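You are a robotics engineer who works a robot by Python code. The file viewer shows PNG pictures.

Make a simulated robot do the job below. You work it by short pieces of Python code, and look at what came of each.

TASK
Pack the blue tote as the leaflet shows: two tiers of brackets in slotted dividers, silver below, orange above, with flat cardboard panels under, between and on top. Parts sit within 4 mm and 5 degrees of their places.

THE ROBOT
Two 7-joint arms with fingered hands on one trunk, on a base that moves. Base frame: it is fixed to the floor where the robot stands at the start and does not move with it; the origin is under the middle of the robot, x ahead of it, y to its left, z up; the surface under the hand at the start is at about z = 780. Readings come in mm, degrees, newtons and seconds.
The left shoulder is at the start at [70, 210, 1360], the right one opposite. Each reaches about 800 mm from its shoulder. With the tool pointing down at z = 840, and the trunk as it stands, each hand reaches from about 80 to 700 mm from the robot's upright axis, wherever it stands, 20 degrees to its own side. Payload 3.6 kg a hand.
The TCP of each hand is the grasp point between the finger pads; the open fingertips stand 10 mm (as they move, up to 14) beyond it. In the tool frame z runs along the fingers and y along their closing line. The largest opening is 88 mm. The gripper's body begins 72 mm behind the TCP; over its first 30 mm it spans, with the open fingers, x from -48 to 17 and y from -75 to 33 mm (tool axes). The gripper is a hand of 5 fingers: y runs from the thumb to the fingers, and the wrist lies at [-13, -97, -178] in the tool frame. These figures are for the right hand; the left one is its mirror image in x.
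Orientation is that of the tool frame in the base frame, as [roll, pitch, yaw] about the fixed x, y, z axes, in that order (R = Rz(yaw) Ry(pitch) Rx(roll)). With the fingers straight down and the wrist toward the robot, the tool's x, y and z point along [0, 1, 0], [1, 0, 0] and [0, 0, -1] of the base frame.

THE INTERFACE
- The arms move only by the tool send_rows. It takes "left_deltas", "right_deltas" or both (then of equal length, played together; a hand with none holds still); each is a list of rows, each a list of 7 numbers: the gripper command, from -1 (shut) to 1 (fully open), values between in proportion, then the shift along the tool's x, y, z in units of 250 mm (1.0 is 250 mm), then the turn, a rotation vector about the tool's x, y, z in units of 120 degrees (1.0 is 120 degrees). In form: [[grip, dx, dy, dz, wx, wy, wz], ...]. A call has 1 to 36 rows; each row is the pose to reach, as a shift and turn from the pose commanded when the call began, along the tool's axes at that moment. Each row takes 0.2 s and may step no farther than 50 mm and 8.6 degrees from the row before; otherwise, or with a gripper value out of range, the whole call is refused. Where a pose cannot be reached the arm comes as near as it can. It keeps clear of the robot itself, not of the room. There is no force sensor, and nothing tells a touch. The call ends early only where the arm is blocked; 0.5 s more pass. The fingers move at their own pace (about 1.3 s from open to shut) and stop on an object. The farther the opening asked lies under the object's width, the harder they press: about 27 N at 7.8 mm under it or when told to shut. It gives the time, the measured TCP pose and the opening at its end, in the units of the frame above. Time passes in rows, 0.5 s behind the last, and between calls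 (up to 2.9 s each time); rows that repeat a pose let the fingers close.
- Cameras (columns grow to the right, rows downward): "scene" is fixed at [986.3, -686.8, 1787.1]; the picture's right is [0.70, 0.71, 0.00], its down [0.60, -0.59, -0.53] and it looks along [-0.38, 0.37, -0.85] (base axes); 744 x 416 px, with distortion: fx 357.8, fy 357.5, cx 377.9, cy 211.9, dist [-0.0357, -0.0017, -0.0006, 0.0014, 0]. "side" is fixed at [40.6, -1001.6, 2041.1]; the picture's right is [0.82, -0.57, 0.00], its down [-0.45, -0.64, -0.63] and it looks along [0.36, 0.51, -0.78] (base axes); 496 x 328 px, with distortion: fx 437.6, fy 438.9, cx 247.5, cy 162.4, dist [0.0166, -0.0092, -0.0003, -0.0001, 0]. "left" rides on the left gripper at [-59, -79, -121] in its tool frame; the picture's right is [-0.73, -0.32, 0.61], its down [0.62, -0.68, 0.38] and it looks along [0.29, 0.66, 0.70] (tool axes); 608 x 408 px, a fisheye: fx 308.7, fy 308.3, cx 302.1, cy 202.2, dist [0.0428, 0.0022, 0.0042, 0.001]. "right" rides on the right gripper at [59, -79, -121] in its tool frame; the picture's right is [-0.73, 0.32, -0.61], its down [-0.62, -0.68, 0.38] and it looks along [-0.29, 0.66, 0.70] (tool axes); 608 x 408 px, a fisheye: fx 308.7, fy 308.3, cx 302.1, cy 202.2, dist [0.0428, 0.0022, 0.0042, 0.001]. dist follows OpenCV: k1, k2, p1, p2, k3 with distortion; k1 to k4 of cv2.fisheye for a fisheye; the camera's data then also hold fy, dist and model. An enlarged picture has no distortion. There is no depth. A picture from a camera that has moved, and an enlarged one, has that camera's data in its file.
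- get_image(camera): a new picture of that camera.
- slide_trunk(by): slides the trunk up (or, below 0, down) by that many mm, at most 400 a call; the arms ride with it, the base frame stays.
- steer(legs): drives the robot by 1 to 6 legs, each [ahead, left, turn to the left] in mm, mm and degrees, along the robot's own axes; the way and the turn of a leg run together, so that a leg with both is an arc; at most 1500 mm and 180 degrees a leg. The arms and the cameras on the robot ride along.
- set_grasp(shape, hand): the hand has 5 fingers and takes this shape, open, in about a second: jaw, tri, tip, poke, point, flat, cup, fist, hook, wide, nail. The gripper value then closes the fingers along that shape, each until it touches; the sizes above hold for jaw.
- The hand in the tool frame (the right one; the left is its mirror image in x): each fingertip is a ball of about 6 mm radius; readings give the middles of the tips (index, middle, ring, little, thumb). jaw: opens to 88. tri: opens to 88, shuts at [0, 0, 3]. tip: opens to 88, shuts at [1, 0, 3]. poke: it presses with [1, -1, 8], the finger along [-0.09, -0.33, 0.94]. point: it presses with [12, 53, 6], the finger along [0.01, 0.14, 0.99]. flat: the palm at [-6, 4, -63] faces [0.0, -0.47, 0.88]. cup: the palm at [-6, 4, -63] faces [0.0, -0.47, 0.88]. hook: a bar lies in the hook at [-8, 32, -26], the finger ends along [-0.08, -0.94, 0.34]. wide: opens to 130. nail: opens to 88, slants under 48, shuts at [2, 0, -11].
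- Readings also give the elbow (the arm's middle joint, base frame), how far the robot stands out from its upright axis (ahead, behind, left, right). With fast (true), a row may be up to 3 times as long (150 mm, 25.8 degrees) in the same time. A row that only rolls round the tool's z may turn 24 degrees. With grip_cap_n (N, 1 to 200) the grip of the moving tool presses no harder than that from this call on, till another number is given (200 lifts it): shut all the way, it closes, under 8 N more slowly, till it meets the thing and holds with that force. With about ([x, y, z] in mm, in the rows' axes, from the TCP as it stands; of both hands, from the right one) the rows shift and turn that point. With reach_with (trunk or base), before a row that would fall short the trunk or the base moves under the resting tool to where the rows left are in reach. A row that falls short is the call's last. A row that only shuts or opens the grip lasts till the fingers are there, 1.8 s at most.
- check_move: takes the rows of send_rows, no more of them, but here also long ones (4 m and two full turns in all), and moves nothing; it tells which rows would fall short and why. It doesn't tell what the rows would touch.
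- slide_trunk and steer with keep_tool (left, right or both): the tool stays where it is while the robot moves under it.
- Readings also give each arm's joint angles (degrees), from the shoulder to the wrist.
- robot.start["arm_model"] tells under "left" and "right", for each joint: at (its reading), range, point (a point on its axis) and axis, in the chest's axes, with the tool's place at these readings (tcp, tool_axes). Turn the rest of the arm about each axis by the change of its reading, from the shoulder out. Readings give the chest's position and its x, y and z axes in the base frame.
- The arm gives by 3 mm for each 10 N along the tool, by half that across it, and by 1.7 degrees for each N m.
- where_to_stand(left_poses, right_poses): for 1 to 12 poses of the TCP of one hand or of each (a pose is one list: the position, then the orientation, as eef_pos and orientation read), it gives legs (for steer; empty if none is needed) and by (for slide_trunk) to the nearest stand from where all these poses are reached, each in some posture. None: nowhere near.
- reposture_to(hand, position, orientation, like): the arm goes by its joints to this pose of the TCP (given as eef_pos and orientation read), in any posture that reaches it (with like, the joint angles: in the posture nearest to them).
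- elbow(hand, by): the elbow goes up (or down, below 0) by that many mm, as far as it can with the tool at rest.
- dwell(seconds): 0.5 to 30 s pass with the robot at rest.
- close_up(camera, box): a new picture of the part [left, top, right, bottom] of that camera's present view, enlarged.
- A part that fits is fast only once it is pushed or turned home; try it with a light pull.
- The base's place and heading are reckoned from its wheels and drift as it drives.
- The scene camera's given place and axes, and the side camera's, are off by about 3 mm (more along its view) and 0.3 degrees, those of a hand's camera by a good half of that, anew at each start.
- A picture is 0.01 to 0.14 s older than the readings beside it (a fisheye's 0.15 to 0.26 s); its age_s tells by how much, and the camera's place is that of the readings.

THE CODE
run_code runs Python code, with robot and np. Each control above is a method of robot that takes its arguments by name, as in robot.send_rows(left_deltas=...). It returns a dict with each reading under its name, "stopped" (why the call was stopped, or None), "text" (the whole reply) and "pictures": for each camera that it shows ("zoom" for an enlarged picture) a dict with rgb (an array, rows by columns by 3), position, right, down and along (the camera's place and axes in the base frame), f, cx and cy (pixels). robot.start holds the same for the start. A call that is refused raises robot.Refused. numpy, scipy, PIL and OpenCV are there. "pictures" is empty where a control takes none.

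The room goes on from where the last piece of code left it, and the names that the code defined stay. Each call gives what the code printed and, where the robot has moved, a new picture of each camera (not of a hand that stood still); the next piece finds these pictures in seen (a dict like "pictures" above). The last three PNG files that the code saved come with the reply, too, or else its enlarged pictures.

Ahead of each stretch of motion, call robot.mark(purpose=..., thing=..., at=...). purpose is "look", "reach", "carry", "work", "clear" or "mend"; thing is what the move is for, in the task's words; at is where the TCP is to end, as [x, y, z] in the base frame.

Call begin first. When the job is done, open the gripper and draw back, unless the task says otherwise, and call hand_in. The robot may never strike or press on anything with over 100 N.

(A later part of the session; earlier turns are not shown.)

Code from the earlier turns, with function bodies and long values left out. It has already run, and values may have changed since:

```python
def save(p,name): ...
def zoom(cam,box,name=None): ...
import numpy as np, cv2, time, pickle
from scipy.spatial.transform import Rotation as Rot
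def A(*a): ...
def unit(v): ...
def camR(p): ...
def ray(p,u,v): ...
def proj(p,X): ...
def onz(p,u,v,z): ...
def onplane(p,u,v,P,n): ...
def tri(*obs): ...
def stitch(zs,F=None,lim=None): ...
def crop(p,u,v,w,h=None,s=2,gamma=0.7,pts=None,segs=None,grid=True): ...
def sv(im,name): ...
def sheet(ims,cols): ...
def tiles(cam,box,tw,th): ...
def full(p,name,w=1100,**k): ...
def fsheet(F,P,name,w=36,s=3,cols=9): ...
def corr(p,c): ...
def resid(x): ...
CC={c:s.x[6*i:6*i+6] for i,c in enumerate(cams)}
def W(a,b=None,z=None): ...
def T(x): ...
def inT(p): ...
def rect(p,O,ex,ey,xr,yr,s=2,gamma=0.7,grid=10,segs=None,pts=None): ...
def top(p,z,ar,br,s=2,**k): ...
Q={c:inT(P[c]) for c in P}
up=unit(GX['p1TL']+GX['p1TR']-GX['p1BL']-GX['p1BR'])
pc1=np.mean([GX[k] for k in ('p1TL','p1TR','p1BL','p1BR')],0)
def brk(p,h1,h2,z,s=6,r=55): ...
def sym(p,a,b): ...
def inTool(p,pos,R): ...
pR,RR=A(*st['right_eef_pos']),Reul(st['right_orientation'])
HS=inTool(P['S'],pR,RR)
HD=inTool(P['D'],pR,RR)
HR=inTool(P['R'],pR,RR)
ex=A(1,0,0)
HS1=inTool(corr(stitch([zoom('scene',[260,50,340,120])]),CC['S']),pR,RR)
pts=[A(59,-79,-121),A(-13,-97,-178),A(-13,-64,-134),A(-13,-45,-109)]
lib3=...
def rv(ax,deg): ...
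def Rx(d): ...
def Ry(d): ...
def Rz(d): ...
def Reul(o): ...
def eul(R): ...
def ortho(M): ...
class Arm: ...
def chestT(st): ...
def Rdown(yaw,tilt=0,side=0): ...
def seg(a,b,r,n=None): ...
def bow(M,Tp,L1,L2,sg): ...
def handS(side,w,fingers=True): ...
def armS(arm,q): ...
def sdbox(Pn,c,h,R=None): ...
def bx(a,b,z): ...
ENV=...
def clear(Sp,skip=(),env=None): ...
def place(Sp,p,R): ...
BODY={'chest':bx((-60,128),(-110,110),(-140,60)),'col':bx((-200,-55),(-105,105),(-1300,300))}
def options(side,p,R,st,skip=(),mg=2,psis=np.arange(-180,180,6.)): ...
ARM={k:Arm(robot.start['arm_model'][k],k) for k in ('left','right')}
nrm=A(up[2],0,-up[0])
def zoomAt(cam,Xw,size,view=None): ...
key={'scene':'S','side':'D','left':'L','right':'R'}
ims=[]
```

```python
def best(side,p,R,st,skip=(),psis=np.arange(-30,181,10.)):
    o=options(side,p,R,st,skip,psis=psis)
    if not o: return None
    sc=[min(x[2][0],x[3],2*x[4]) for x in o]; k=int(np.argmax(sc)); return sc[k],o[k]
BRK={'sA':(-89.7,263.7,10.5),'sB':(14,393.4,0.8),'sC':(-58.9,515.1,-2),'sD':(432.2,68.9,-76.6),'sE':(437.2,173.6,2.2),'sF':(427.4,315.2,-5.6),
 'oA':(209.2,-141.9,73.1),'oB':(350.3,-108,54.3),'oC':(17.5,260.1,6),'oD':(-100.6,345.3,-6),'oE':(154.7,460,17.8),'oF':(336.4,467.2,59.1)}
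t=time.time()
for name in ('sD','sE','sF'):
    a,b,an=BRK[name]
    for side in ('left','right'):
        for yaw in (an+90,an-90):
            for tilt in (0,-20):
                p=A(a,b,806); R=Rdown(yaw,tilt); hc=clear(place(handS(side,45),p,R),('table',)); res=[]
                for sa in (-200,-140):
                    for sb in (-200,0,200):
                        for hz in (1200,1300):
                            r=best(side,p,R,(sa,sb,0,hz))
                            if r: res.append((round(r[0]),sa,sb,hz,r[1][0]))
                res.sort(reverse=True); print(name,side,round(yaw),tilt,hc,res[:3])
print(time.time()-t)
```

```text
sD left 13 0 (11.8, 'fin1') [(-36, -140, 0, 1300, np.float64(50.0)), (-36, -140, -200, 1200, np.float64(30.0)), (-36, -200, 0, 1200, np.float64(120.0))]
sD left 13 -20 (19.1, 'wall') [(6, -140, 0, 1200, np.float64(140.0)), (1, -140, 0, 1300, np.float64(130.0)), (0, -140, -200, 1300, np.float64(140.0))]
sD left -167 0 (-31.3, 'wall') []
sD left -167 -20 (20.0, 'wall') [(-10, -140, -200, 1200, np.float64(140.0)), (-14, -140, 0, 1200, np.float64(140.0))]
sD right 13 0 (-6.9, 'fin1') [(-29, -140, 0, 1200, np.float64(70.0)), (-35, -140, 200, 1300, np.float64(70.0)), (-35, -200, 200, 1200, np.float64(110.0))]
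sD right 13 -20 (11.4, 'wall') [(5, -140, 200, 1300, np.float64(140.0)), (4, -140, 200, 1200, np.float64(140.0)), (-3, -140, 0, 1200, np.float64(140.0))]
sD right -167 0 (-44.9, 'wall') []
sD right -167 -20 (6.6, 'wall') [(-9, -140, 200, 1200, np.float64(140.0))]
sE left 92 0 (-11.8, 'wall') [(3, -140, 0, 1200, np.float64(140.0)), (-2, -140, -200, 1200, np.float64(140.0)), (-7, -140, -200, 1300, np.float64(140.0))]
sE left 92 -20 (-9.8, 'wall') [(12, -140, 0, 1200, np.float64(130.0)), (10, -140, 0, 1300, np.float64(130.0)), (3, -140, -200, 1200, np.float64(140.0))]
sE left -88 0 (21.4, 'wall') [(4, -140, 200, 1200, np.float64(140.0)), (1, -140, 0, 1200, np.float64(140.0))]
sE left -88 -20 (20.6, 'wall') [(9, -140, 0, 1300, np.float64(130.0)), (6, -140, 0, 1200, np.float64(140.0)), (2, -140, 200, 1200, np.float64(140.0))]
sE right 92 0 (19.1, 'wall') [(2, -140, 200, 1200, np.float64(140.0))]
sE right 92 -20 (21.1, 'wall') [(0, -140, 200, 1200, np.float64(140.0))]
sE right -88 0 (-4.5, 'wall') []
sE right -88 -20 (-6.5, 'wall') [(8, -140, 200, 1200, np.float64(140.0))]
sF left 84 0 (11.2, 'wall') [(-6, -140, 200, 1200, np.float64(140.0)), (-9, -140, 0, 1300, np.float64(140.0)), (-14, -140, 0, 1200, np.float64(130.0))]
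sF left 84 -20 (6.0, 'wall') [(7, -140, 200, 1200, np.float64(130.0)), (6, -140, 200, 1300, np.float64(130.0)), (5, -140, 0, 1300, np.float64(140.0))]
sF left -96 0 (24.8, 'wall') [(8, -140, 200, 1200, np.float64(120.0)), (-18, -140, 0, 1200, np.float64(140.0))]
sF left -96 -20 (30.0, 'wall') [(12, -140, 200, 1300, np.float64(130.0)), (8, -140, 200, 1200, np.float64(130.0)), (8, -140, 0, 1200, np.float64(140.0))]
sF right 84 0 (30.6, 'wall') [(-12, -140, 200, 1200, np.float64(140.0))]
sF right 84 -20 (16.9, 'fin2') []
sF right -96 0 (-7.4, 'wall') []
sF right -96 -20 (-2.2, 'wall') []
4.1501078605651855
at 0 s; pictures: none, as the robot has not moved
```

```python
def colgap(st):
    R=Rz(st[2]); pts=[R@A(x,y,0) for x,y in ((-48,50),(-48,-50),(-55,85),(-55,-85),(-80,110),(-80,-110),(-200,110),(-200,-110))]
    return -160-(st[0]+max(p[0] for p in pts))
def amax(h,gap=25): return colgap((0,0,h,0))-gap
t=time.time()
for h in (0,-15,-30,-45):
    sa=round(amax(h)); print('heading',h,'a',sa)
    for name,yaws,tilts in (('sD',[13],(-15,-25)),('sE',[92,-88],(0,-10)),('sF',[84,-96],(0,-10)),('oF',[149,-31],(0,))):
        a,b,an=BRK[name]
        for yaw in yaws:
            for tilt in tilts:
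                p=A(a,b,808); R=Rdown(yaw,tilt); row=[]
                for sb in (-200,-100,0,100,200):
                    rs=[(best('left',p,R,(sa,sb,h,hz),psis=np.arange(0,181,7.5)),hz) for hz in (1150,1220,1290)]; rs=[(round(r[0]),hz,int(r[1][0])) for r,hz in rs if r]
                    row.append(max(rs) if rs else None)
                print('  ',name,yaw,tilt,row)
print(time.time()-t)
```

```text
heading 0 a -137
   sD 13 -15 [(-11, 1290, 135), (-6, 1290, 135), (-5, 1290, 135), (-9, 1220, 135), (-30, 1150, 120)]
   sD 13 -25 [(10, 1290, 135), (15, 1290, 135), (15, 1220, 135), (8, 1150, 142), None]
   sE 92 0 [(-1, 1290, 142), (4, 1220, 135), (5, 1150, 142), None, None]
   sE 92 -10 [(6, 1290, 142), (10, 1290, 135), (14, 1220, 135), (8, 1150, 142), None]
   sE -88 0 [(-31, 1150, 142), (-8, 1220, 142), (5, 1220, 142), (8, 1220, 135), (5, 1150, 142)]
   sE -88 -10 [(-12, 1150, 142), (5, 1220, 142), (10, 1220, 135), (10, 1290, 135), (6, 1220, 135)]
   sF 84 0 [(-24, 1220, 142), (-12, 1290, 142), (-8, 1290, 135), (-3, 1220, 135), (-4, 1150, 142)]
   sF 84 -10 [(-17, 1220, 142), (-4, 1290, 142), (4, 1290, 142), (6, 1290, 135), (5, 1220, 135)]
   sF -96 0 [None, None, (1, 1150, 97), (8, 1220, 75), (8, 1220, 112)]
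   sF -96 -10 [None, (-24, 1150, 142), (2, 1220, 142), (11, 1220, 120), (11, 1290, 120)]
   oF 149 0 [None, None, None, (9, 1290, 142), (4, 1290, 135)]
   oF -31 0 [None, (71, 1220, 127), (94, 1290, 120), (83, 1290, 75), (51, 1290, 45)]
heading -15 a -154
   sD 13 -15 [(-1, 1150, 157), (2, 1290, 135), (6, 1290, 135), (4, 1220, 135), (-4, 1150, 135)]
   sD 13 -25 [(16, 1290, 135), (21, 1290, 127), (25, 1290, 127), (24, 1220, 127), (12, 1150, 135)]
   sE 92 0 [(12, 1290, 142), (15, 1290, 135), (15, 1290, 135), (7, 1290, 135), None]
   sE 92 -10 [(16, 1290, 142), (17, 1290, 135), (16, 1290, 120), (16, 1290, 120), (11, 1220, 135)]
   sE -88 0 [(-18, 1150, 142), (2, 1220, 142), (6, 1220, 127), (10, 1220, 127), (11, 1290, 120)]
   sE -88 -10 [(2, 1220, 142), (7, 1220, 127), (10, 1290, 120), (10, 1290, 135), (8, 1290, 135)]
   sF 84 0 [(-13, 1290, 150), (-3, 1290, 142), (7, 1290, 142), (9, 1290, 135), (11, 1220, 135)]
   sF 84 -10 [(-4, 1290, 157), (8, 1150, 165), (9, 1290, 135), (16, 1290, 135), (16, 1220, 127)]
   sF -96 0 [None, None, (6, 1150, 97), (8, 1220, 90), (8, 1290, 97)]
   sF -96 -10 [None, (-10, 1220, 157), (6, 1220, 135), (11, 1290, 105), (10, 1290, 127)]
   oF 149 0 [None, (-23, 1220, 157), (2, 1220, 142), (17, 1290, 142), (13, 1290, 135)]
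   oF -31 0 [None, (70, 1150, 142), (100, 1290, 135), (87, 1290, 82), (56, 1290, 52)]
heading -30 a -180
   sD 13 -15 [(5, 1150, 180), (6, 1150, 165), (8, 1290, 135), (10, 1290, 135), (5, 1220, 135)]
   sD 13 -25 [(26, 1150, 165), (25, 1290, 135), (25, 1290, 127), (24, 1290, 120), (24, 1220, 127)]
   sE 92 0 [(17, 1150, 165), (15, 1290, 127), (14, 1290, 127), (14, 1290, 135), None]
   sE 92 -10 [(21, 1150, 172), (18, 1150, 165), (16, 1290, 120), (15, 1290, 120), (16, 1290, 135)]
   sE -88 0 [(-19, 1150, 142), (2, 1220, 142), (6, 1220, 127), (11, 1220, 120), (11, 1290, 120)]
   sE -88 -10 [(0, 1220, 142), (6, 1220, 127), (10, 1290, 120), (10, 1290, 135), (9, 1290, 142)]
   sF 84 0 [(1, 1150, 180), (12, 1150, 180), (16, 1150, 172), (13, 1290, 135), (17, 1290, 135)]
   sF 84 -10 [(6, 1150, 180), (16, 1150, 180), (21, 1150, 172), (18, 1290, 135), (21, 1290, 127)]
   sF -96 0 [None, None, (-2, 1220, 142), (8, 1220, 82), (8, 1290, 90)]
   sF -96 -10 [None, (-12, 1150, 142), (5, 1220, 135), (11, 1220, 120), (11, 1290, 127)]
   oF 149 0 [None, None, (7, 1150, 180), (21, 1150, 157), (17, 1150, 150)]
   oF -31 0 [None, (44, 1150, 172), (90, 1220, 165), (94, 1290, 157), (68, 1290, 60)]
heading -45 a -206
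   sD 13 -15 [(7, 1220, 180), (10, 1220, 172), (8, 1150, 172), (11, 1290, 135), (9, 1290, 135)]
   sD 13 -25 [(28, 1220, 165), (33, 1150, 172), (27, 1150, 165), (24, 1290, 120), (24, 1290, 120)]
   sE 92 0 [(19, 1150, 180), (16, 1290, 135), (15, 1150, 172), (14, 1290, 135), (14, 1290, 142)]
   sE 92 -10 [(26, 1150, 180), (21, 1150, 180), (18, 1150, 172), (15, 1290, 120), (15, 1290, 120)]
   sE -88 0 [None, (1, 1150, 150), (4, 1220, 135), (9, 1150, 127), (11, 1290, 112)]
   sE -88 -10 [(-2, 1150, 165), (3, 1220, 135), (9, 1220, 127), (10, 1290, 127), (10, 1150, 150)]
   sF 84 0 [(-5, 1150, 180), (10, 1220, 172), (17, 1150, 180), (20, 1150, 172), (18, 1290, 135)]
   sF 84 -10 [(-3, 1150, 180), (13, 1220, 180), (21, 1150, 180), (25, 1150, 172), (25, 1150, 157)]
   sF -96 0 [None, None, (-4, 1150, 157), (8, 1150, 90), (8, 1220, 105)]
   sF -96 -10 [None, None, (3, 1150, 142), (10, 1150, 127), (11, 1290, 120)]
   oF 149 0 [None, None, (1, 1150, 180), (17, 1220, 165), (30, 1150, 157)]
   oF -31 0 [None, None, (49, 1290, 180), (65, 1150, 180), (83, 1220, 172)]
31.272849321365356
at 0 s; pictures: none, as the robot has not moved
```

```python
zS=inT(corr(zoom('scene',[560,60,744,200]),CC['S'])); zR=inT(corr(zoom('right',[508,60,608,220]),CC['R'])); zL=inT(corr(zoom('left',[0,0,70,70]),CC['L']))
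zD=inT(corr(zoom('side',[0,0,250,164]),CC['D']))
sv(sheet([crop(zS,372,208,744,417,s=1),crop(zD,248,162,496,324,s=1.3),crop(zR,304,304,608,608,s=0.8),crop(zL,304,304,608,608,s=0.8)],2),'0.png')
zS2=inT(corr(zoom('scene',[330,0,620,160]),CC['S'])); sv(crop(zS2,372,208,744,417,s=1.6,gamma=0.5),'1.png')
zD2=inT(corr(zoom('side',[0,170,240,328]),CC['D'])); sv(crop(zD2,248,162,496,324,s=2,gamma=0.5),'2.png')
```

```text
at 0 s; pictures: 0.png, 1.png, 2.png
```

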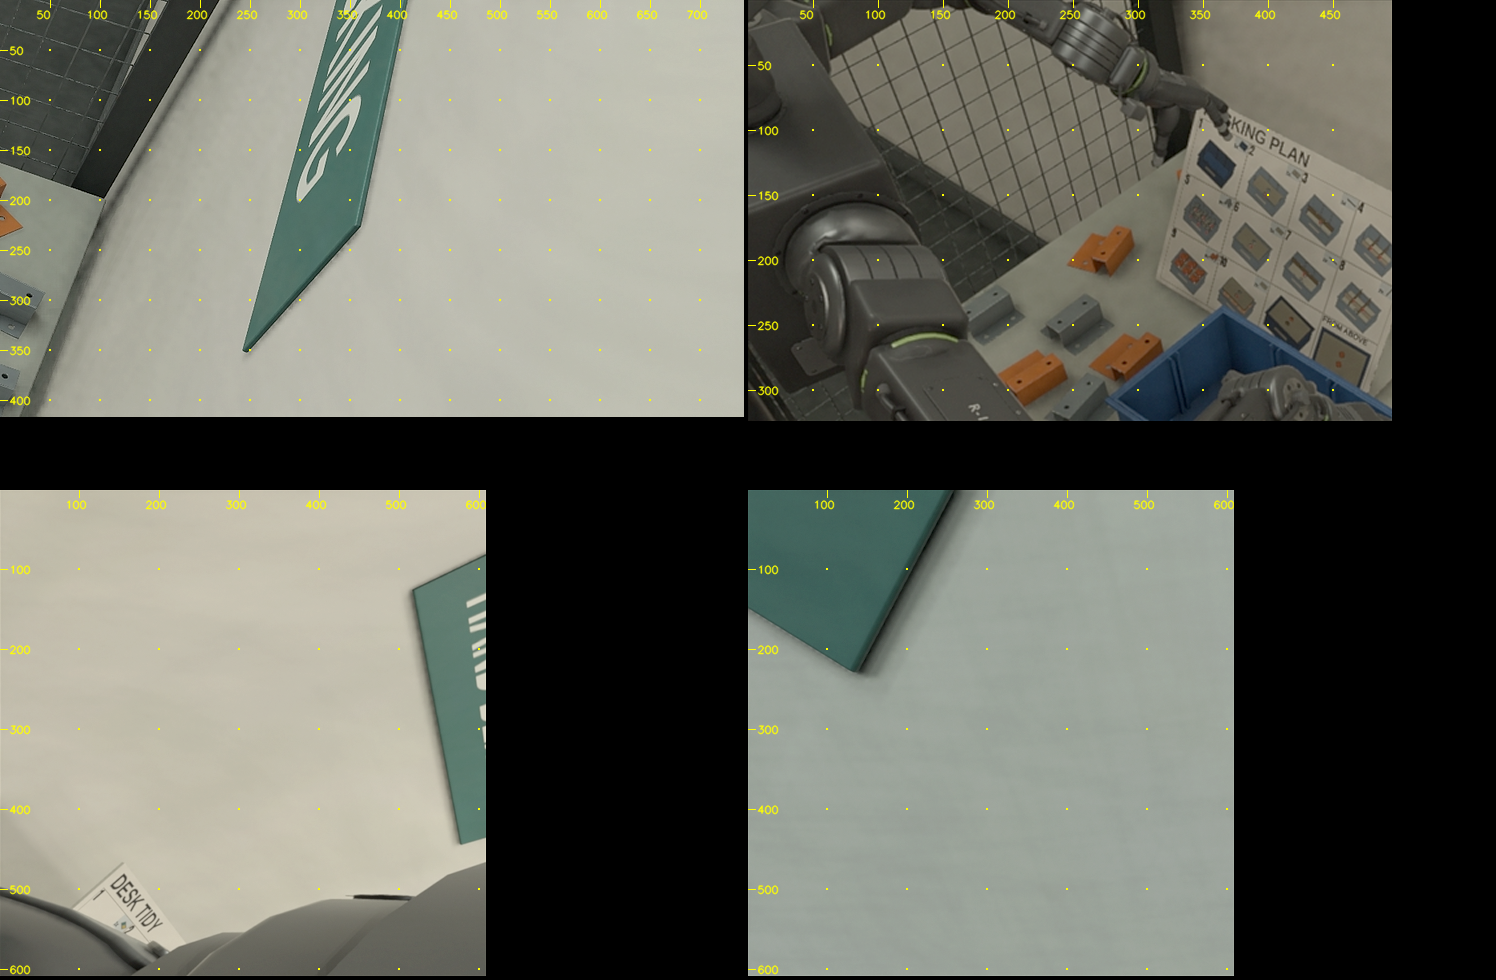

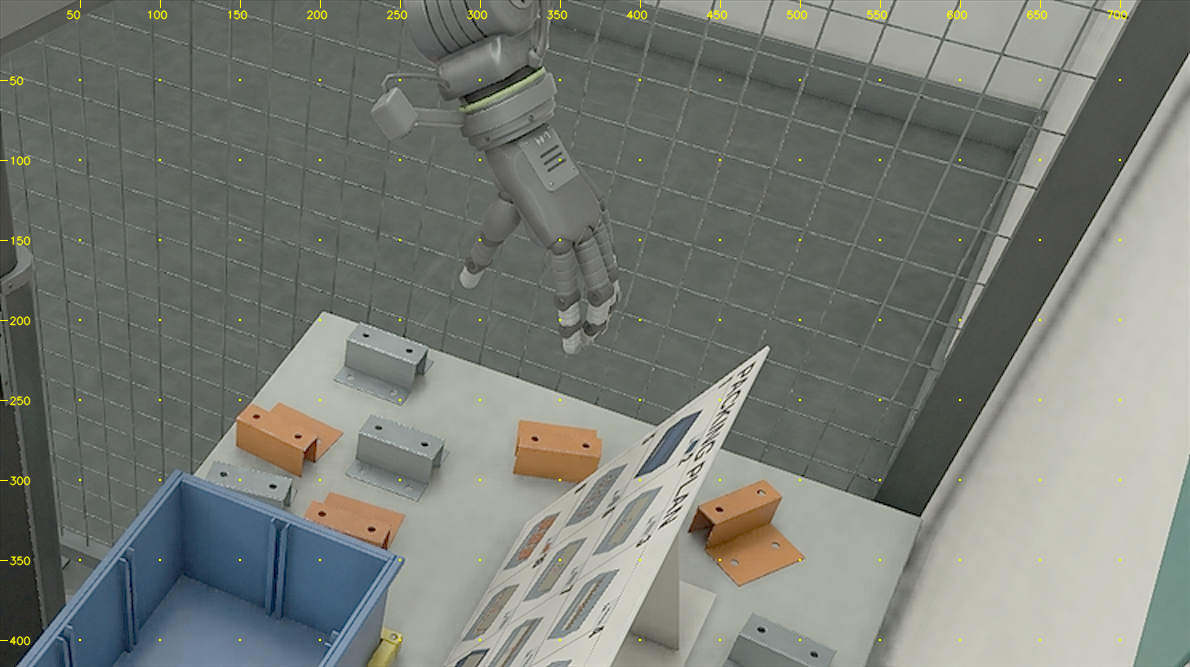

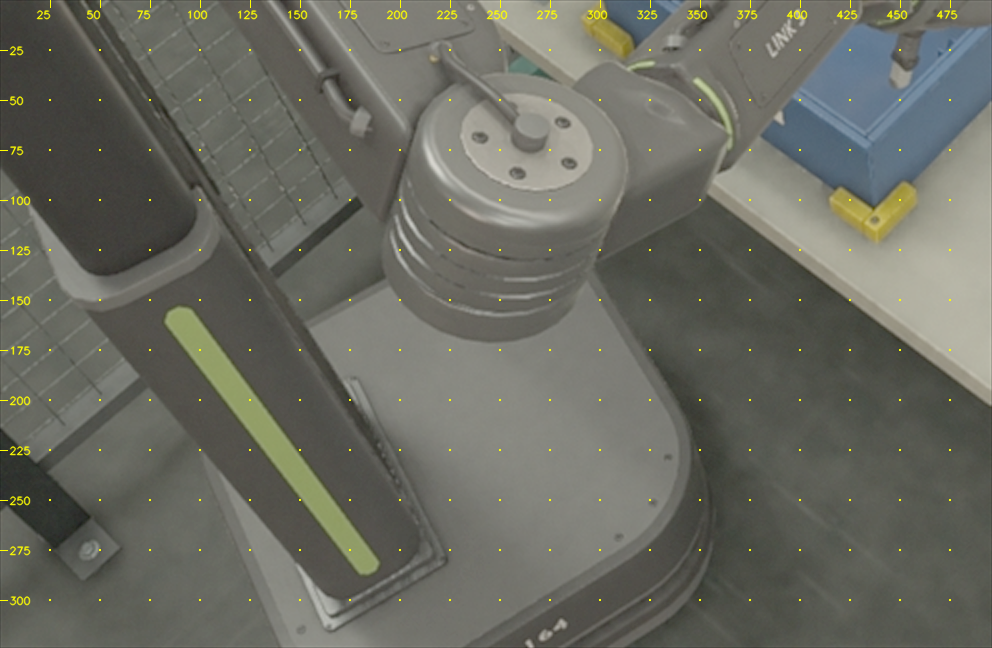

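```python
print(tri((zS,243,350),(zL,134,228)))
for a in (505,515,525): print(a,onplane(zS,243,350,A(a,0,0),A(1,0,0)),onplane(zS,358,224,A(a,0,0),A(1,0,0)),onplane(zL,134,228,A(a,0,0),A(1,0,0)))
print('post foot',onz(zD2,44,275,5),onz(zD2,43,260,5),onz(zD2,25,275,5))
print('post at wall')
for b in (700,750,800): print([onplane(zS2,u,v,A(0,b,0),A(0,1,0)) for u,v in ((545,311),(575,322),(710,5),(742,45))],[onplane(zD,u,v,A(0,b,0),A(0,1,0)) for u,v in ((320,5),(338,85))])
ims=[]
zz=inT(corr(zoom('right',[170,0,270,100]),CC['R'])); sv(crop(zz,304,304,608,608,s=1.3),'0.png')
print([onz(zz,u,v,780.5) for u,v in ((0,100),(300,300))])
```

```text
(array([ 542.41,  124.1 , 1257.26]), array([174.2, 174.2]))
505 [ 505.   -280.45 1409.26] [ 505.   -283.18 1494.23] [ 505.   248.3 1374.4]
515 [ 515.   -248.44 1379.19] [ 515.   -251.4  1470.89] [ 515.    249.75 1377.33]
525 [ 525.   -216.44 1349.12] [ 525.   -219.61 1447.55] [ 525.    251.19 1380.25]
post foot [-679.62  606.33    5.  ] [-660.47  639.23    5.  ] [-706.84  640.44    5.  ]
post at wall
[array([454.25, 700.  , 680.03]), array([506.93, 700.  , 678.73]), array([ 456.53,  700.  , 1193.19]), array([ 514.19,  700.  , 1158.38])] [array([536. , 700. , 954.7]), array([550.32, 700.  , 730.88])]
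[array([456.98, 750.  , 639.98]), array([511.56, 750.  , 638.64]), array([ 459.34,  750.  , 1171.67]), array([ 519.08,  750.  , 1135.6 ])] [array([576.89, 750.  , 916.27]), array([591.72, 750.  , 684.52])]
[array([459.71, 800.  , 599.94]), array([516.2 , 800.  , 598.55]), array([ 462.15,  800.  , 1150.16]), array([ 523.97,  800.  , 1112.83])] [array([617.78, 800.  , 877.84]), array([633.12, 800.  , 638.17])]
[array([437.84, -13.32, 780.5 ]), array([ 445.78, -135.04,  780.5 ])]
at 0 s; pictures: 0.png
```

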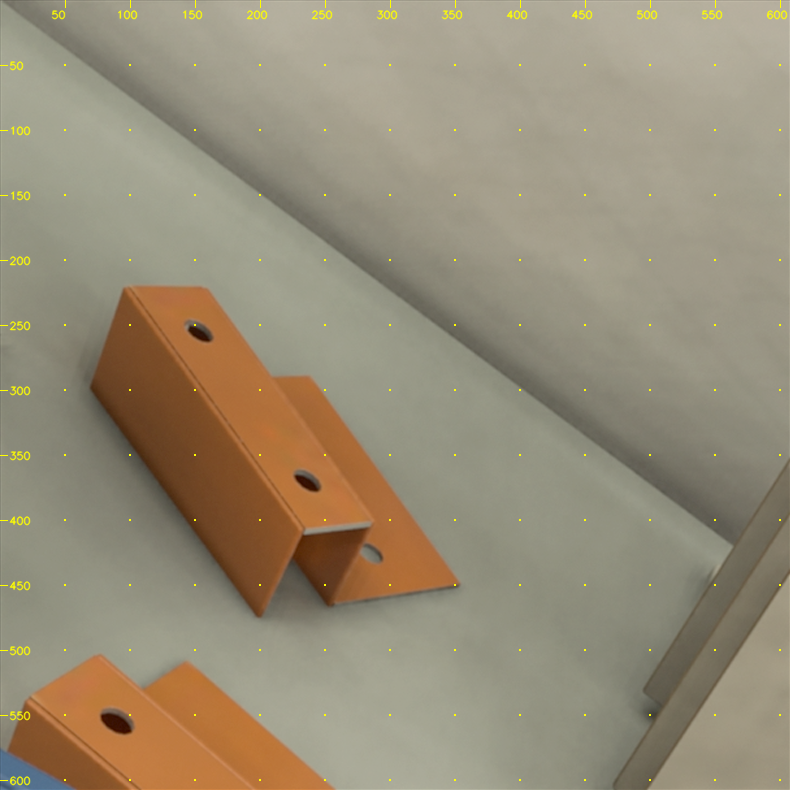

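```python
ENV['wall']=bx((517,600),(-2000,1000),(0,2500)); ENV['fence']=bx((-1500,520),(628,660),(0,2000)); ENV['post']=bx((445,510),(605,670),(0,2000))
PT=A(0.321,0,0.947)
KP=[]
KP+=[('pan3','right',A(437,-385,963)-PT*15,Rdown(0,-18.7)),('pan3up','right',A(437,-385,963)+PT*15+A(-30,0,100),Rdown(0,-10)),('pan1','right',A(337,-385,963)-PT*15,Rdown(0,-18.7)),
 ('div6','right',A(150,-385,818),Rdown(0)),('div1','right',A(-90,-350,818),Rdown(0)),
 ('long','right',A(0,0,824),Rdown(0)),('longup','right',A(0,0,960),Rdown(0)),('shL','right',A(-35,50,824),Rdown(90)),('shR','right',A(-35,-50,824),Rdown(90)),('shup','right',A(-35,50,960),Rdown(90)),
 ('panP','left',A(0,0,790),Rdown(0)),('panPup','left',A(0,0,960),Rdown(0)),
 ('cNL','left',A(-50,100,814),Rdown(90)),('cFL','left',A(50,100,814),Rdown(90)),('cNR','left',A(-50,-100,814),Rdown(-90)),('cFR','left',A(50,-100,814),Rdown(-90)),('cNM','left',A(-50,0,814),Rdown(-90)),
 ('sA','left',A(-90,264,806),Rdown(-80)),('sB','left',A(14,393,806),Rdown(-90)),('sC','left',A(-59,515,806),Rdown(88)),
 ('sD','left',A(432,69,808),Rdown(13,-20)),('sE','left',A(437,174,808),Rdown(-88,-5)),('sF','left',A(427,315,808),Rdown(84,-5)),
 ('oA','right',A(209,-142,806),Rdown(163)),('oB','right',A(350,-108,806),Rdown(144)),('oE','left',A(155,460,806),Rdown(-72)),('oF','left',A(336,467,806),Rdown(149)),('oD','left',A(-100,345,806),Rdown(-96)),
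 ('oNL','left',A(-50,80,885),Rdown(-90,15)),('oNR','left',A(-50,-120,885),Rdown(-90,15)),('oRr','right',A(50,-120,885),Rdown(-90,15))]
def table(sts,KP,hzs=(1220,1300,1390)):
    print(' '*14+''.join('%-20s'%str(s) for s in sts))
    for n,side,p,R in KP:
        row=''
        for s in sts:
            rs=[(best(side,p,R,(*s,hz),psis=np.arange(-20,181,10.)),hz) for hz in hzs]; rs=[(min(round(r[0]),60),hz,int(r[1][0])) for r,hz in rs if r]
            row+='%-20s'%(str(max(rs)) if rs else '-')
        print('%-7s%-7s'%(n,side)+row)
table([(-140,0,0),(-155,0,-15),(-155,100,-15),(-220,-150,0),(-240,-100,0),(-240,0,0),(-230,-100,15)],KP)
```

```text
(-140, 0, 0)        (-155, 0, -15)      (-155, 100, -15)    (-220, -150, 0)     (-240, -100, 0)     (-240, 0, 0)        (-230, -100, 15)    
pan3   right  (60, 1390, 100)     (60, 1300, 110)     -                   (60, 1300, 110)     (58, 1300, 110)     (33, 1220, 100)     (60, 1390, 100)     
pan3up right  (60, 1390, 100)     (60, 1390, 110)     (60, 1390, 110)     (60, 1390, 110)     (60, 1390, 110)     (60, 1390, 110)     (60, 1390, 100)     
pan1   right  (60, 1390, 110)     (60, 1390, 100)     (60, 1390, 110)     (60, 1390, 110)     (60, 1390, 110)     (60, 1390, 110)     (60, 1390, 110)     
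div6   right  (60, 1390, 130)     (60, 1390, 80)      (60, 1390, 100)     (60, 1390, 40)      (60, 1390, 70)      (60, 1390, 80)      (60, 1390, 120)     
div1   right  (12, 1390, 110)     (60, 1390, 180)     (60, 1390, 170)     (15, 1390, 180)     (60, 1390, 180)     (60, 1390, 180)     (5, 1390, 140)      
long   right  (12, 1390, -20)     (35, 1390, -20)     (41, 1390, -20)     (19, 1390, -10)     (23, 1390, -10)     (41, 1390, -20)     (20, 1390, -20)     
longup right  -                   -                   (16, 1390, -20)     -                   -                   (4, 1390, -20)      -                   
shL    right  (60, 1390, -10)     (60, 1390, 10)      (60, 1390, 30)      (49, 1300, 30)      (60, 1390, 30)      (60, 1390, 20)      (60, 1390, 10)      
shR    right  (51, 1390, 40)      (50, 1390, 70)      (48, 1390, 110)     (50, 1390, 40)      (51, 1300, 50)      (50, 1390, 80)      (50, 1390, 40)      
shup   right  (27, 1390, 0)       (38, 1390, 40)      (20, 1390, 20)      (47, 1390, 50)      (59, 1390, 70)      (40, 1390, 40)      (51, 1390, 70)      
panP   left   (6, 1390, -10)      (6, 1390, -20)      (6, 1390, -20)      (10, 1300, -20)     (10, 1220, -20)     (7, 1390, 40)       (12, 1220, -20)     
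panPup left   -                   -                   -                   (9, 1390, -20)      (17, 1390, -20)     -                   (25, 1390, -20)     
cNL    left   -                   -                   -                   -                   -                   (9, 1220, 120)      -                   
cFL    left   (9, 1220, 120)      (6, 1220, 110)      (14, 1220, 120)     (9, 1390, 120)      (5, 1390, 120)      (9, 1220, 130)      (7, 1220, 130)      
cNR    left   (56, 1390, -10)     (55, 1390, -20)     (51, 1390, 0)       (60, 1390, 30)      (60, 1390, 20)      (60, 1390, 0)       (60, 1390, 30)      
cFR    left   (48, 1390, 70)      (48, 1390, 60)      (48, 1390, 60)      (45, 1300, 100)     (46, 1300, 100)     (48, 1220, 100)     (44, 1220, 100)     
cNM    left   (50, 1390, 20)      (51, 1390, -10)     (51, 1390, 0)       (52, 1390, 120)     (50, 1390, 100)     (52, 1390, 60)      (49, 1300, 90)      
sA     left   (60, 1390, 180)     (20, 1390, 100)     (14, 1390, 180)     (60, 1390, 170)     (60, 1390, 160)     (60, 1390, 130)     (60, 1390, 130)     
sB     left   (60, 1390, 130)     (60, 1390, 180)     (32, 1390, 100)     (35, 1300, 160)     (50, 1300, 140)     (60, 1390, 140)     (43, 1300, 130)     
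sC     left   (48, 1390, 70)      (36, 1390, 80)      (18, 1390, 110)     (60, 1390, 60)      (60, 1390, 130)     (55, 1390, 40)      (60, 1390, 130)     
sD     left   (6, 1220, 140)      (14, 1300, 130)     (15, 1220, 130)     (-23, 1220, 140)    -                   -                   -                   
sE     left   (9, 1220, 140)      (15, 1300, 130)     (19, 1220, 130)     -                   -                   -                   -                   
sF     left   (-2, 1300, 140)     (8, 1300, 140)      (10, 1300, 130)     -                   -                   -                   -                   
oA     right  (27, 1220, 110)     (25, 1300, 120)     (21, 1300, 130)     (23, 1220, 120)     (22, 1220, 130)     (21, 1220, 130)     (27, 1220, 110)     
oB     right  (24, 1220, 130)     -                   -                   -                   -                   -                   -                   
oE     left   (21, 1390, 170)     (22, 1390, 170)     (18, 1390, 170)     -                   (16, 1220, 150)     (16, 1300, 150)     -                   
oF     left   -                   (0, 1220, 140)      (16, 1300, 140)     -                   -                   -                   -                   
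oD     left   (60, 1390, 170)     (20, 1390, 180)     (17, 1390, 110)     (60, 1300, 160)     (60, 1390, 160)     (60, 1390, 130)     (60, 1390, 140)     
oNL    left   (53, 1390, 70)      (49, 1390, 180)     (55, 1390, -20)     (60, 1390, 120)     (60, 1390, 100)     (60, 1390, 50)      (60, 1390, 90)      
oNR    left   (60, 1390, -10)     (60, 1390, -10)     (60, 1390, 20)      (60, 1390, 30)      (60, 1390, 20)      (60, 1390, 30)      (60, 1390, 40)      
oRr    right  -                   -                   -                   -                   -                   -                   (8, 1220, 140)
at 0 s; pictures: none, as the robot has not moved
```

```python
def ranges(side,p,R,st,skip=(),mg=4,mc=8):
    o=options(side,p,R,st,skip,mg=mg,psis=np.arange(-180,180,10.)); out=[]
    for br in (-1,1):
        ps=sorted(int(x[0]) for x in o if np.sign(x[1][5])==br and min(x[2][0],x[3])>mc); runs=[]
        for v in ps:
            if runs and v-runs[-1][1]<=10: runs[-1][1]=v
            else: runs.append([v,v])
        out.append(','.join('%d:%d'%tuple(r) for r in runs))
    return out
KA=[k for k in KP if k[0] in ('pan3','pan3up','div6','div1','long','longup','shL','shR','shup','panP','panPup')]
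for s in [(-300,-150,0,1300),(-300,-200,0,1390),(-330,-200,0,1300),(-300,-250,15,1300),(-300,-150,15,1300),(-300,-150,15,1390),(-280,-100,0,1390),(-330,-300,15,1300)]:
    print(s)
    print('   '+' | '.join('%s %s'%(n,ranges(side,p,R,s)[0]) for n,side,p,R in KA))
```

```text
(-300, -150, 0, 1300)
   pan3  | pan3up -140:-50,50:140 | div6 -20:130 | div1 10:100 | long -20:-20 | longup  | shL -20:110 | shR -10:120 | shup 40:130 | panP -10:20,110:110 | panPup 
(-300, -200, 0, 1390)
   pan3  | pan3up -140:140 | div6 -20:130 | div1 -40:60 | long  | longup  | shL 50:70 | shR -30:110 | shup 0:100 | panP 0:30,120:130 | panPup 0:110
(-330, -200, 0, 1300)
   pan3  | pan3up  | div6 -20:130 | div1 -20:50 | long  | longup  | shL 10:100 | shR -20:120 | shup 30:110 | panP 0:40 | panPup 
(-300, -250, 15, 1300)
   pan3 -140:140 | pan3up -140:-120,80:130 | div6 -10:120 | div1 -70:-20 | long  | longup  | shL 0:110 | shR -20:120 | shup 30:130 | panP 0:60 | panPup 
(-300, -150, 15, 1300)
   pan3 -140:140 | pan3up -140:-80,70:120,140:140 | div6 -10:130 | div1 -180:-150,170:170 | long  | longup  | shL -20:120 | shR -10:110 | shup 40:150 | panP -10:30 | panPup 
(-300, -150, 15, 1390)
   pan3  | pan3up -140:-50,40:130 | div6 -110:-110,-20:150 | div1 -180:-130,120:170 | long -30:10,100:100 | longup  | shL -30:110 | shR -20:110 | shup -10:130 | panP -20:20,110:110 | panPup -10:110
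(-280, -100, 0, 1390)
   pan3  | pan3up -140:140 | div6 -120:-120,-20:140 | div1 -180:-170,60:170 | long -20:20 | longup  | shL -30:100 | shR -20:110 | shup 0:130 | panP -20:-10,90:100 | panPup -20:10
(-330, -300, 15, 1300)
   pan3  | pan3up -140:-110,-70:-60,70:130 | div6 -20:120 | div1 -50:-10 | long  | longup  | shL 40:80 | shR -20:120 | shup 30:110 | panP -10:70 | panPup 50:110
at 0 s; pictures: none, as the robot has not moved
```

```python
print(Rdown(0,0,25))
def width(side,p,R,st,mg=5,mc=12):
    o=options(side,p,R,st,mg=mg,psis=np.arange(-30,151,10.)); return len({x[0] for x in o if x[1][5]<0 and min(x[2][0],x[3])>mc})
KA=[('pan3','right',A(437,-385,963)-PT*15,Rdown(0,-18.7)),('pan3up','right',A(437,-385,963)+PT*15+A(-20,0,60),Rdown(0,-18.7)),
 ('div6','right',A(150,-385,818),Rdown(0,0,25)),('div1','right',A(-90,-350,818),Rdown(0)),
 ('long','right',A(0,0,824),Rdown(0,0,25)),('longup','right',A(0,0,960),Rdown(0,0,25)),('shL','right',A(-35,50,824),Rdown(90)),('shR','right',A(-35,-50,824),Rdown(90)),
 ('panP','left',A(0,0,790),Rdown(0)),('panPup','left',A(0,0,930),Rdown(0))]
t=time.time(); res=[]
for h in (0,15,30,45):
    for sa in (-260,-300,-340,-380):
        for sb in (-350,-250,-150,-50):
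            for hz in (1310,1395):
                w=[]
                for n,side,p,R in KA:
                    w.append(width(side,p,R,(sa,sb,h,hz)))
                    if w[-1]==0 and n not in('pan3','pan3up','div1'): break
                if len(w)==len(KA) and w[-1]>0: res.append((min(w),sum(w),(sa,sb,h,hz),w))
res.sort(reverse=True); print(time.time()-t)
for r in res[:25]: print(r)
```

```text
[[ 0.    1.    0.  ]
 [ 0.91  0.    0.42]
 [ 0.42  0.   -0.91]]
39.70111846923828
(1, 107, (-340, -350, 45, 1395), [19, 8, 13, 1, 13, 3, 13, 15, 6, 16])
(1, 94, (-340, -250, 30, 1310), [18, 7, 16, 1, 7, 1, 14, 15, 5, 10])
(1, 94, (-340, -350, 30, 1310), [18, 7, 14, 1, 12, 1, 11, 14, 6, 10])
(1, 92, (-260, -250, 15, 1395), [18, 8, 14, 1, 11, 2, 8, 13, 4, 13])
(0, 109, (-380, -150, 15, 1395), [0, 0, 19, 13, 14, 14, 15, 15, 4, 15])
(0, 106, (-340, -250, 45, 1395), [19, 9, 16, 0, 11, 2, 15, 14, 5, 15])
(0, 105, (-340, -150, 30, 1395), [0, 18, 19, 3, 12, 4, 16, 14, 4, 15])
(0, 105, (-380, -350, 45, 1395), [0, 18, 15, 4, 13, 4, 14, 15, 7, 15])
(0, 101, (-380, -250, 45, 1395), [0, 18, 15, 0, 13, 4, 15, 15, 7, 14])
(0, 100, (-300, -250, 30, 1395), [18, 8, 13, 0, 13, 2, 14, 14, 4, 14])
(0, 100, (-340, -250, 30, 1395), [0, 15, 15, 3, 13, 4, 14, 16, 5, 15])
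(0, 99, (-380, -50, 15, 1395), [0, 0, 17, 10, 13, 13, 15, 15, 1, 15])
(0, 99, (-380, -150, 0, 1395), [0, 0, 18, 14, 13, 15, 8, 15, 3, 13])
(0, 98, (-300, -150, 45, 1395), [19, 10, 15, 0, 7, 3, 13, 13, 5, 13])
(0, 98, (-300, -150, 30, 1395), [19, 9, 15, 0, 9, 3, 14, 13, 3, 13])
(0, 97, (-300, -350, 45, 1395), [18, 6, 11, 0, 12, 2, 13, 15, 5, 15])
(0, 97, (-340, -150, 0, 1395), [0, 0, 17, 14, 14, 13, 11, 14, 1, 13])
(0, 94, (-260, -150, 15, 1395), [18, 9, 15, 0, 11, 3, 13, 13, 2, 10])
(0, 94, (-380, -150, 30, 1395), [0, 0, 19, 7, 13, 6, 15, 15, 4, 15])
(0, 93, (-380, -250, 30, 1395), [0, 0, 16, 9, 13, 6, 14, 15, 5, 15])
(0, 92, (-300, -150, 15, 1395), [0, 18, 15, 3, 12, 3, 14, 13, 1, 13])
(0, 92, (-300, -250, 45, 1395), [18, 8, 9, 0, 8, 1, 15, 13, 5, 15])
(0, 91, (-260, -150, 30, 1395), [18, 7, 12, 0, 8, 3, 13, 13, 3, 14])
(0, 91, (-300, -250, 15, 1395), [0, 18, 15, 4, 12, 4, 7, 14, 4, 13])
(0, 90, (-260, -250, 30, 1395), [18, 6, 12, 0, 9, 1, 14, 13, 4, 13])
at 0 s; pictures: none, as the robot has not moved
```

```python
robot.mark(purpose='reach',thing='finger holes of the first cardboard panel',at=[510,111,1126])
r=robot.set_grasp(shape='tri',hand='left'); print(r['text'])
def state(r):
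    global LAST
    LAST=r; return r
state(r)
pL,RL=A(*r['left_eef_pos']),Reul(r['left_orientation']); tips=[A(*t) for t in r['left_fingertips']]
a=inTool(corr(zoomAt('scene',pL+A(0,0,40),130),CC['S']),pL,RL); b=inTool(corr(zoomAt('side',pL+A(0,0,40),90),CC['D']),pL,RL); c=inTool(corr(zoom('left',[120,110,400,390]),CC['L']),pL,RL)
sv(sheet([crop(a,372,208,320,400,s=1.5,pts=tips),crop(b,248,162,320,320,s=1.8,pts=tips),crop(c,304,304,608,608,s=1,pts=tips)],3),'0.png')
```

```text
t: 0.9
left_eef_pos: [510.3, 111.2, 1126.1]
left_orientation: [-179.9, -0.1, 90.0]
left_width: 86.2
left_shape: tri
left_fingertips: [[-7.2, 48.6, 2.1], [6.5, 49.7, 2.6], [21.0, -6.7, -41.9], [31.2, -7.9, -47.0], [0.0, -50.1, 1.5]]
left_joint angles: [77.7, 43.1, -86.9, 118.6, 43.5, -81.0, 78.3]
left_elbow: [309.5, 401.0, 1309.5]
right_eef_pos: [427.5, -376.2, 1044.3]
right_orientation: [-179.9, -0.1, 90.1]
right_width: 87.6
right_shape: jaw
right_fingertips: [[4.4, 48.6, 2.5], [-9.1, 50.5, 3.0], [-22.8, 49.7, 0.0], [-36.0, 48.2, -14.9], [-0.3, -49.8, 0.4]]
right_joint angles: [-25.8, 87.5, -0.5, 121.9, 42.5, -41.5, 52.8]
right_elbow: [87.4, -517.0, 1333.9]
trunk travel left (down, up): [-896.0, 44.0]
robot x, y, heading: [-2.5, -0.6, 0.0]
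stands out: [574.0, 267.0, 460.0, 584.0]
chest position: [3.9, -0.0, 1360.3]
chest axes: [[1.0, 0.0, -0.0022], [0.0, 1.0, 0.0009], [0.0022, -0.0009, 1.0]]
at 1 s; pictures: scene, side, 0.png
```

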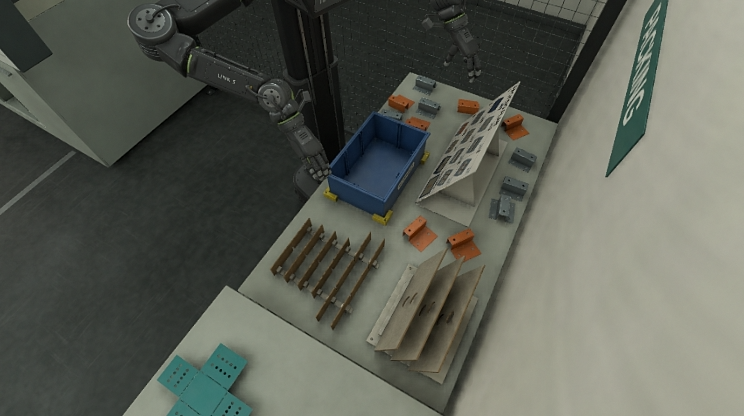

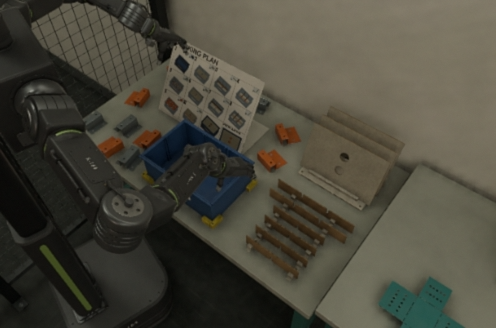

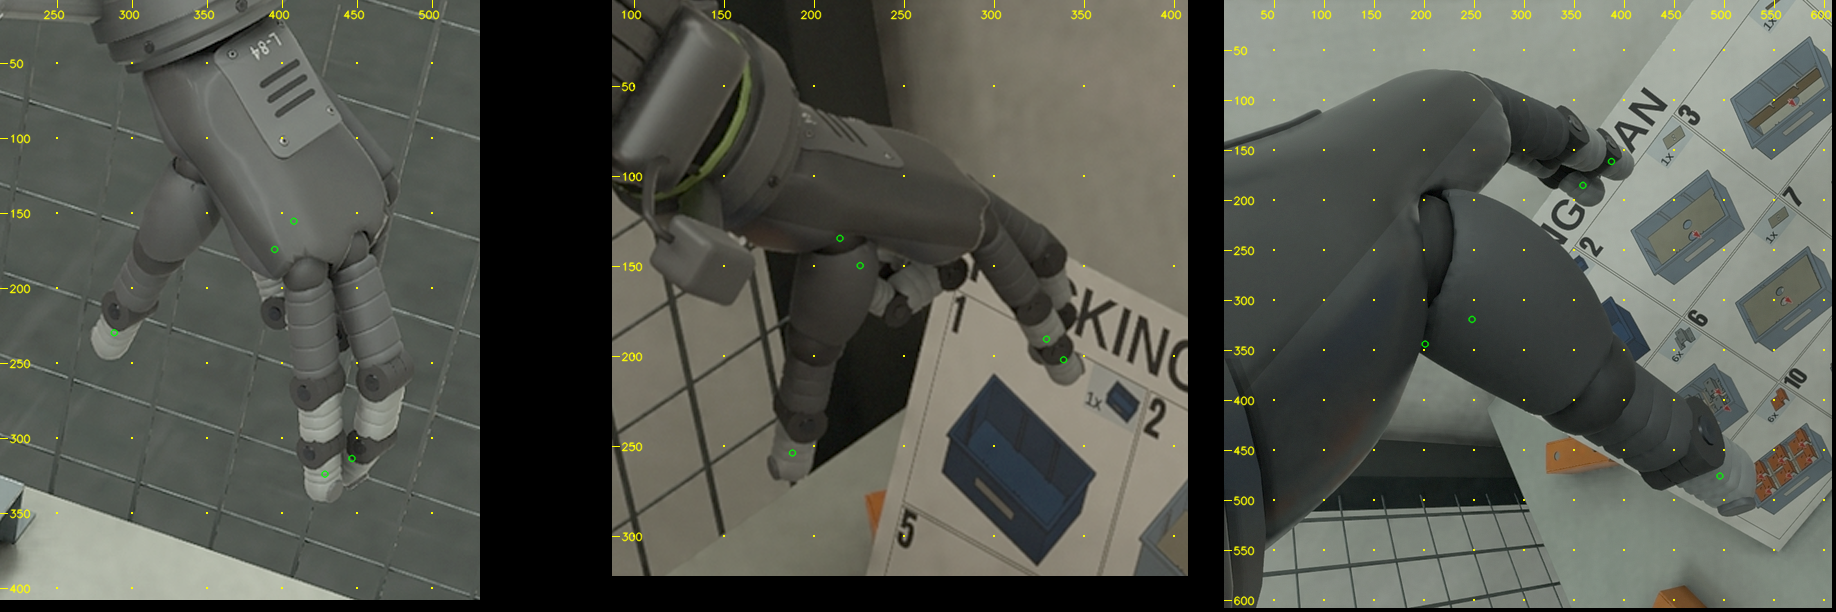

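```python
def Rpan(yaw,lean):
    """panel frame = frame of the hole hand: y up the short side, z into the face"""
    return Rdown(yaw,90-lean)
GE=77.0
def poseE(c,Rp):  # edge hand
    u,n=Rp[:,1],Rp[:,2]; y=n; z=-u; return c+GE*u,np.stack([np.cross(y,z),y,z],1)
def prs(side,p,R,st,mg=5,mc=15,skip=()):
    o=options(side,p,R,st,skip,mg=mg,psis=np.arange(-30,151,10.)); return sorted({int(x[0]) for x in o if x[1][5]<0 and min(x[2][0],x[3])>mc})
def rg(l): return '%d:%d(%d)'%(l[0],l[-1],len(l)) if l else '-'
for stA in [(-350,-170,18,1360),(-340,-220,15,1360),(-370,-200,20,1360)]:
    print(stA)
    for n,side,p,R in KA+[('pan1','right',A(337,-385,963)-PT*15,Rdown(0,-18.7)),('pan2','right',A(385,-385,963)-PT*15,Rdown(0,-18.7)),('long0','right',A(0,0,824),Rdown(0)),('longup930','right',A(0,0,945),Rdown(0,0,25)),('div2','right',A(-42,-350,818),Rdown(0))]: print('  ',n,rg(prs(side,p,R,stA)),end='')
    print()
stA=(-350,-170,18,1360)
for c in [A(120,-200,1040),A(160,-250,1040),A(100,-150,1040),A(160,-250,1100),A(100,-250,1000)]:
    for yaw in (0,-20,-40):
        for lean in (20,30):
            Rp=Rpan(yaw,lean); pe,Re=poseE(c,Rp)
            print(c,yaw,lean,'E',rg(prs('right',pe,Re,stA)),'H',rg(prs('left',c,Rp,stA)),'Hpre',rg(prs('left',c-60*Rp[:,2],Rp,stA)))
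```

```text
(-350, -170, 18, 1360)
   pan3 -   pan3up -   div6 -30:120(16)   div1 50:140(10)   long -20:100(13)   longup -10:10(3)   shL -20:120(15)   shR -20:120(15)   panP -20:-10(2)   panPup -10:120(14)   pan1 -30:130(13)   pan2 -   long0 -20:110(4)   longup930 -10:10(3)   div2 30:140(12)
(-340, -220, 15, 1360)
   pan3 -   pan3up -   div6 -20:130(16)   div1 -30:40(8)   long -20:100(13)   longup -20:110(4)   shL 0:110(12)   shR -20:110(14)   panP 0:10(2)   panPup -10:120(14)   pan1 -30:130(12)   pan2 -30:140(18)   long0 10:90(2)   longup930 -20:110(5)   div2 -10:80(10)
(-370, -200, 20, 1360)
   pan3 -   pan3up -   div6 -30:120(16)   div1 10:100(10)   long -20:100(13)   longup -20:110(5)   shL -10:120(14)   shR -20:120(15)   panP -10:0(2)   panPup -20:120(15)   pan1 -30:140(18)   pan2 -   long0 -10:110(5)   longup930 -20:110(6)   div2 10:120(12)
[ 120. -200. 1040.] 0 20 E 110:120(2) H -20:40(7) Hpre -10:30(5)
[ 120. -200. 1040.] 0 30 E 100:120(3) H -20:40(7) Hpre -10:30(5)
[ 120. -200. 1040.] -20 20 E 110:120(2) H 0:80(9) Hpre 0:70(8)
[ 120. -200. 1040.] -20 30 E 110:120(2) H -20:90(12) Hpre -10:80(10)
[ 120. -200. 1040.] -40 20 E 120:120(1) H -20:110(11) Hpre -20:110(12)
[ 120. -200. 1040.] -40 30 E 110:130(3) H -20:120(14) Hpre -20:120(14)
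[ 160. -250. 1040.] 0 20 E 100:130(4) H 40:50(2) Hpre -10:30(5)
[ 160. -250. 1040.] 0 30 E 100:130(4) H 10:50(5) Hpre -10:40(6)
[ 160. -250. 1040.] -20 20 E 110:130(3) H 0:90(10) Hpre -10:70(9)
[ 160. -250. 1040.] -20 30 E 110:130(3) H -10:100(12) Hpre -20:80(11)
[ 160. -250. 1040.] -40 20 E 120:130(2) H -10:120(10) Hpre -20:110(12)
[ 160. -250. 1040.] -40 30 E 110:130(3) H -10:120(13) Hpre -20:120(15)
[ 100. -150. 1040.] 0 20 E 110:130(3) H -20:40(7) Hpre -20:30(6)
[ 100. -150. 1040.] 0 30 E 110:130(3) H -10:50(7) Hpre -10:30(5)
[ 100. -150. 1040.] -20 20 E 120:130(2) H -20:80(9) Hpre 10:70(7)
[ 100. -150. 1040.] -20 30 E 110:130(3) H -10:90(11) Hpre -10:80(10)
[ 100. -150. 1040.] -40 20 E 120:130(2) H -20:110(10) Hpre -10:110(10)
[ 100. -150. 1040.] -40 30 E 110:130(3) H -20:120(13) Hpre -10:120(13)
[ 160. -250. 1100.] 0 20 E 110:130(3) H 10:50(5) Hpre -10:30(5)
[ 160. -250. 1100.] 0 30 E 110:130(3) H 10:50(5) Hpre -10:30(5)
[ 160. -250. 1100.] -20 20 E 110:130(3) H -10:90(11) Hpre -10:70(9)
[ 160. -250. 1100.] -20 30 E 110:130(3) H -10:100(12) Hpre -20:80(11)
[ 160. -250. 1100.] -40 20 E 120:130(2) H -10:120(13) Hpre -20:110(13)
[ 160. -250. 1100.] -40 30 E 110:130(3) H -10:130(15) Hpre -10:130(15)
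[ 100. -250. 1000.] 0 20 E 100:130(4) H -10:30(5) Hpre -10:20(4)
[ 100. -250. 1000.] 0 30 E 100:130(4) H -10:40(6) Hpre -10:20(4)
[ 100. -250. 1000.] -20 20 E 110:130(3) H - Hpre -10:60(8)
[ 100. -250. 1000.] -20 30 E 100:130(4) H -10:80(10) Hpre -10:60(8)
[ 100. -250. 1000.] -40 20 E 120:130(2) H 0:100(8) Hpre -20:100(11)
[ 100. -250. 1000.] -40 30 E 110:140(4) H -20:110(12) Hpre -10:110(13)
at 1 s; pictures: none, as the robot has not moved
```

```python
def poseE(c,Rp,side=0):
    u,n=Rp[:,1],Rp[:,2]; y=n; z=-u; return c+GE*u,np.stack([np.cross(y,z),y,z],1)@Ry(side)
def bar(l): return ''.join('#' if p in l else '.' for p in range(-30,151,10))
cH=A(140,-230,1040); RH=Rpan(-25,25); pe,Re=poseE(cH,RH,30)
KA=[('pan1','right',A(337,-385,963)-PT*15,Rdown(0,-17,30)),('pan2','right',A(385,-385,963)-PT*15,Rdown(0,-17,30)),('pan2up','right',A(375,-385,1050),Rdown(0,-17,30)),('E','right',pe,Re),('H','left',cH,RH),
 ('div6','right',A(150,-385,818),Rdown(0,0,25)),('div4','right',A(54,-420,818),Rdown(0)),('div1','right',A(-90,-420,818),Rdown(0)),('div1t','right',A(-90,-420,818),Rdown(0,0,20)),
 ('longup','right',A(0,0,945),Rdown(0,0,25)),('long','right',A(0,0,824),Rdown(0,0,25)),('shupL','right',A(35,50,945),Rdown(90)),('shL','right',A(35,50,824),Rdown(90)),('shR','right',A(35,-50,824),Rdown(90)),
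 ('panPup','left',A(0,0,930),Rdown(0)),('panP','left',A(0,0,797),Rdown(0))]
def bars(sts,KA,mc=8):
    print(' '*8+''.join('%-24s'%str(s) for s in sts))
    for n,side,p,R in KA: print('%-8s'%n+''.join('%-24s'%bar(prs(side,p,R,s,mg=3,mc=mc)) for s in sts))
bars([(-340,-220,15,1360),(-340,-220,15,1395),(-370,-220,15,1360),(-370,-260,20,1360),(-350,-260,10,1360),(-400,-260,25,1360)],KA)
```

```text
(-340, -220, 15, 1360)  (-340, -220, 15, 1395)  (-370, -220, 15, 1360)  (-370, -260, 20, 1360)  (-350, -260, 10, 1360)  (-400, -260, 25, 1360)  
pan1    #################..     #################..     #################..     #################..     #################..     #################..     
pan2    ...................     ...................     ...................     ...................     ...................     ...................     
pan2up  .....############..     ...##############..     #################..     ....#############..     #################..     #################..     
E       ...........######..     ..........#######..     ..........#######..     ...........######..     ...........######..     ...........#######.     
H       ###.##########.....     ###.##########.....     .##.###########....     .###.###########...     ####.#########.....     ..##..##########...     
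div6    #################..     ################..#     ################...     #################..     #################..     ################...     
div4    ....##############.     ....##############.     ...###############.     ....##############.     ...##############..     ....##############.     
div1    .........##########     .........##########     .......############     .....###########...     ..###########......     ......############.     
div1t   ...........########     ..........#########     .........##########     ..........#########     .......############     .........##########     
longup  .#####.......##....     .##############....     .#######...#####...     .######.....####...     ..#############....     .#######..######...     
long    ###############....     ##############.....     .##############....     .##############....     ..############.....     .##############....     
shupL   ...##############..     ...##############..     ....#############..     ....#############..     .....###########...     ...##############..     
shL     ....############...     .....##########....     ....############...     ....############...     ...................     ..##############...     
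shR     .###############...     .###############...     .################..     .################..     ...#############...     .###############...     
panPup  ..##############...     ..##############...     .###############...     .###############...     ..##############...     .################..     
panP    ..##############...     .###############...     .###############...     #################..     ..###############..     #################..
at 1 s; pictures: none, as the robot has not moved
```

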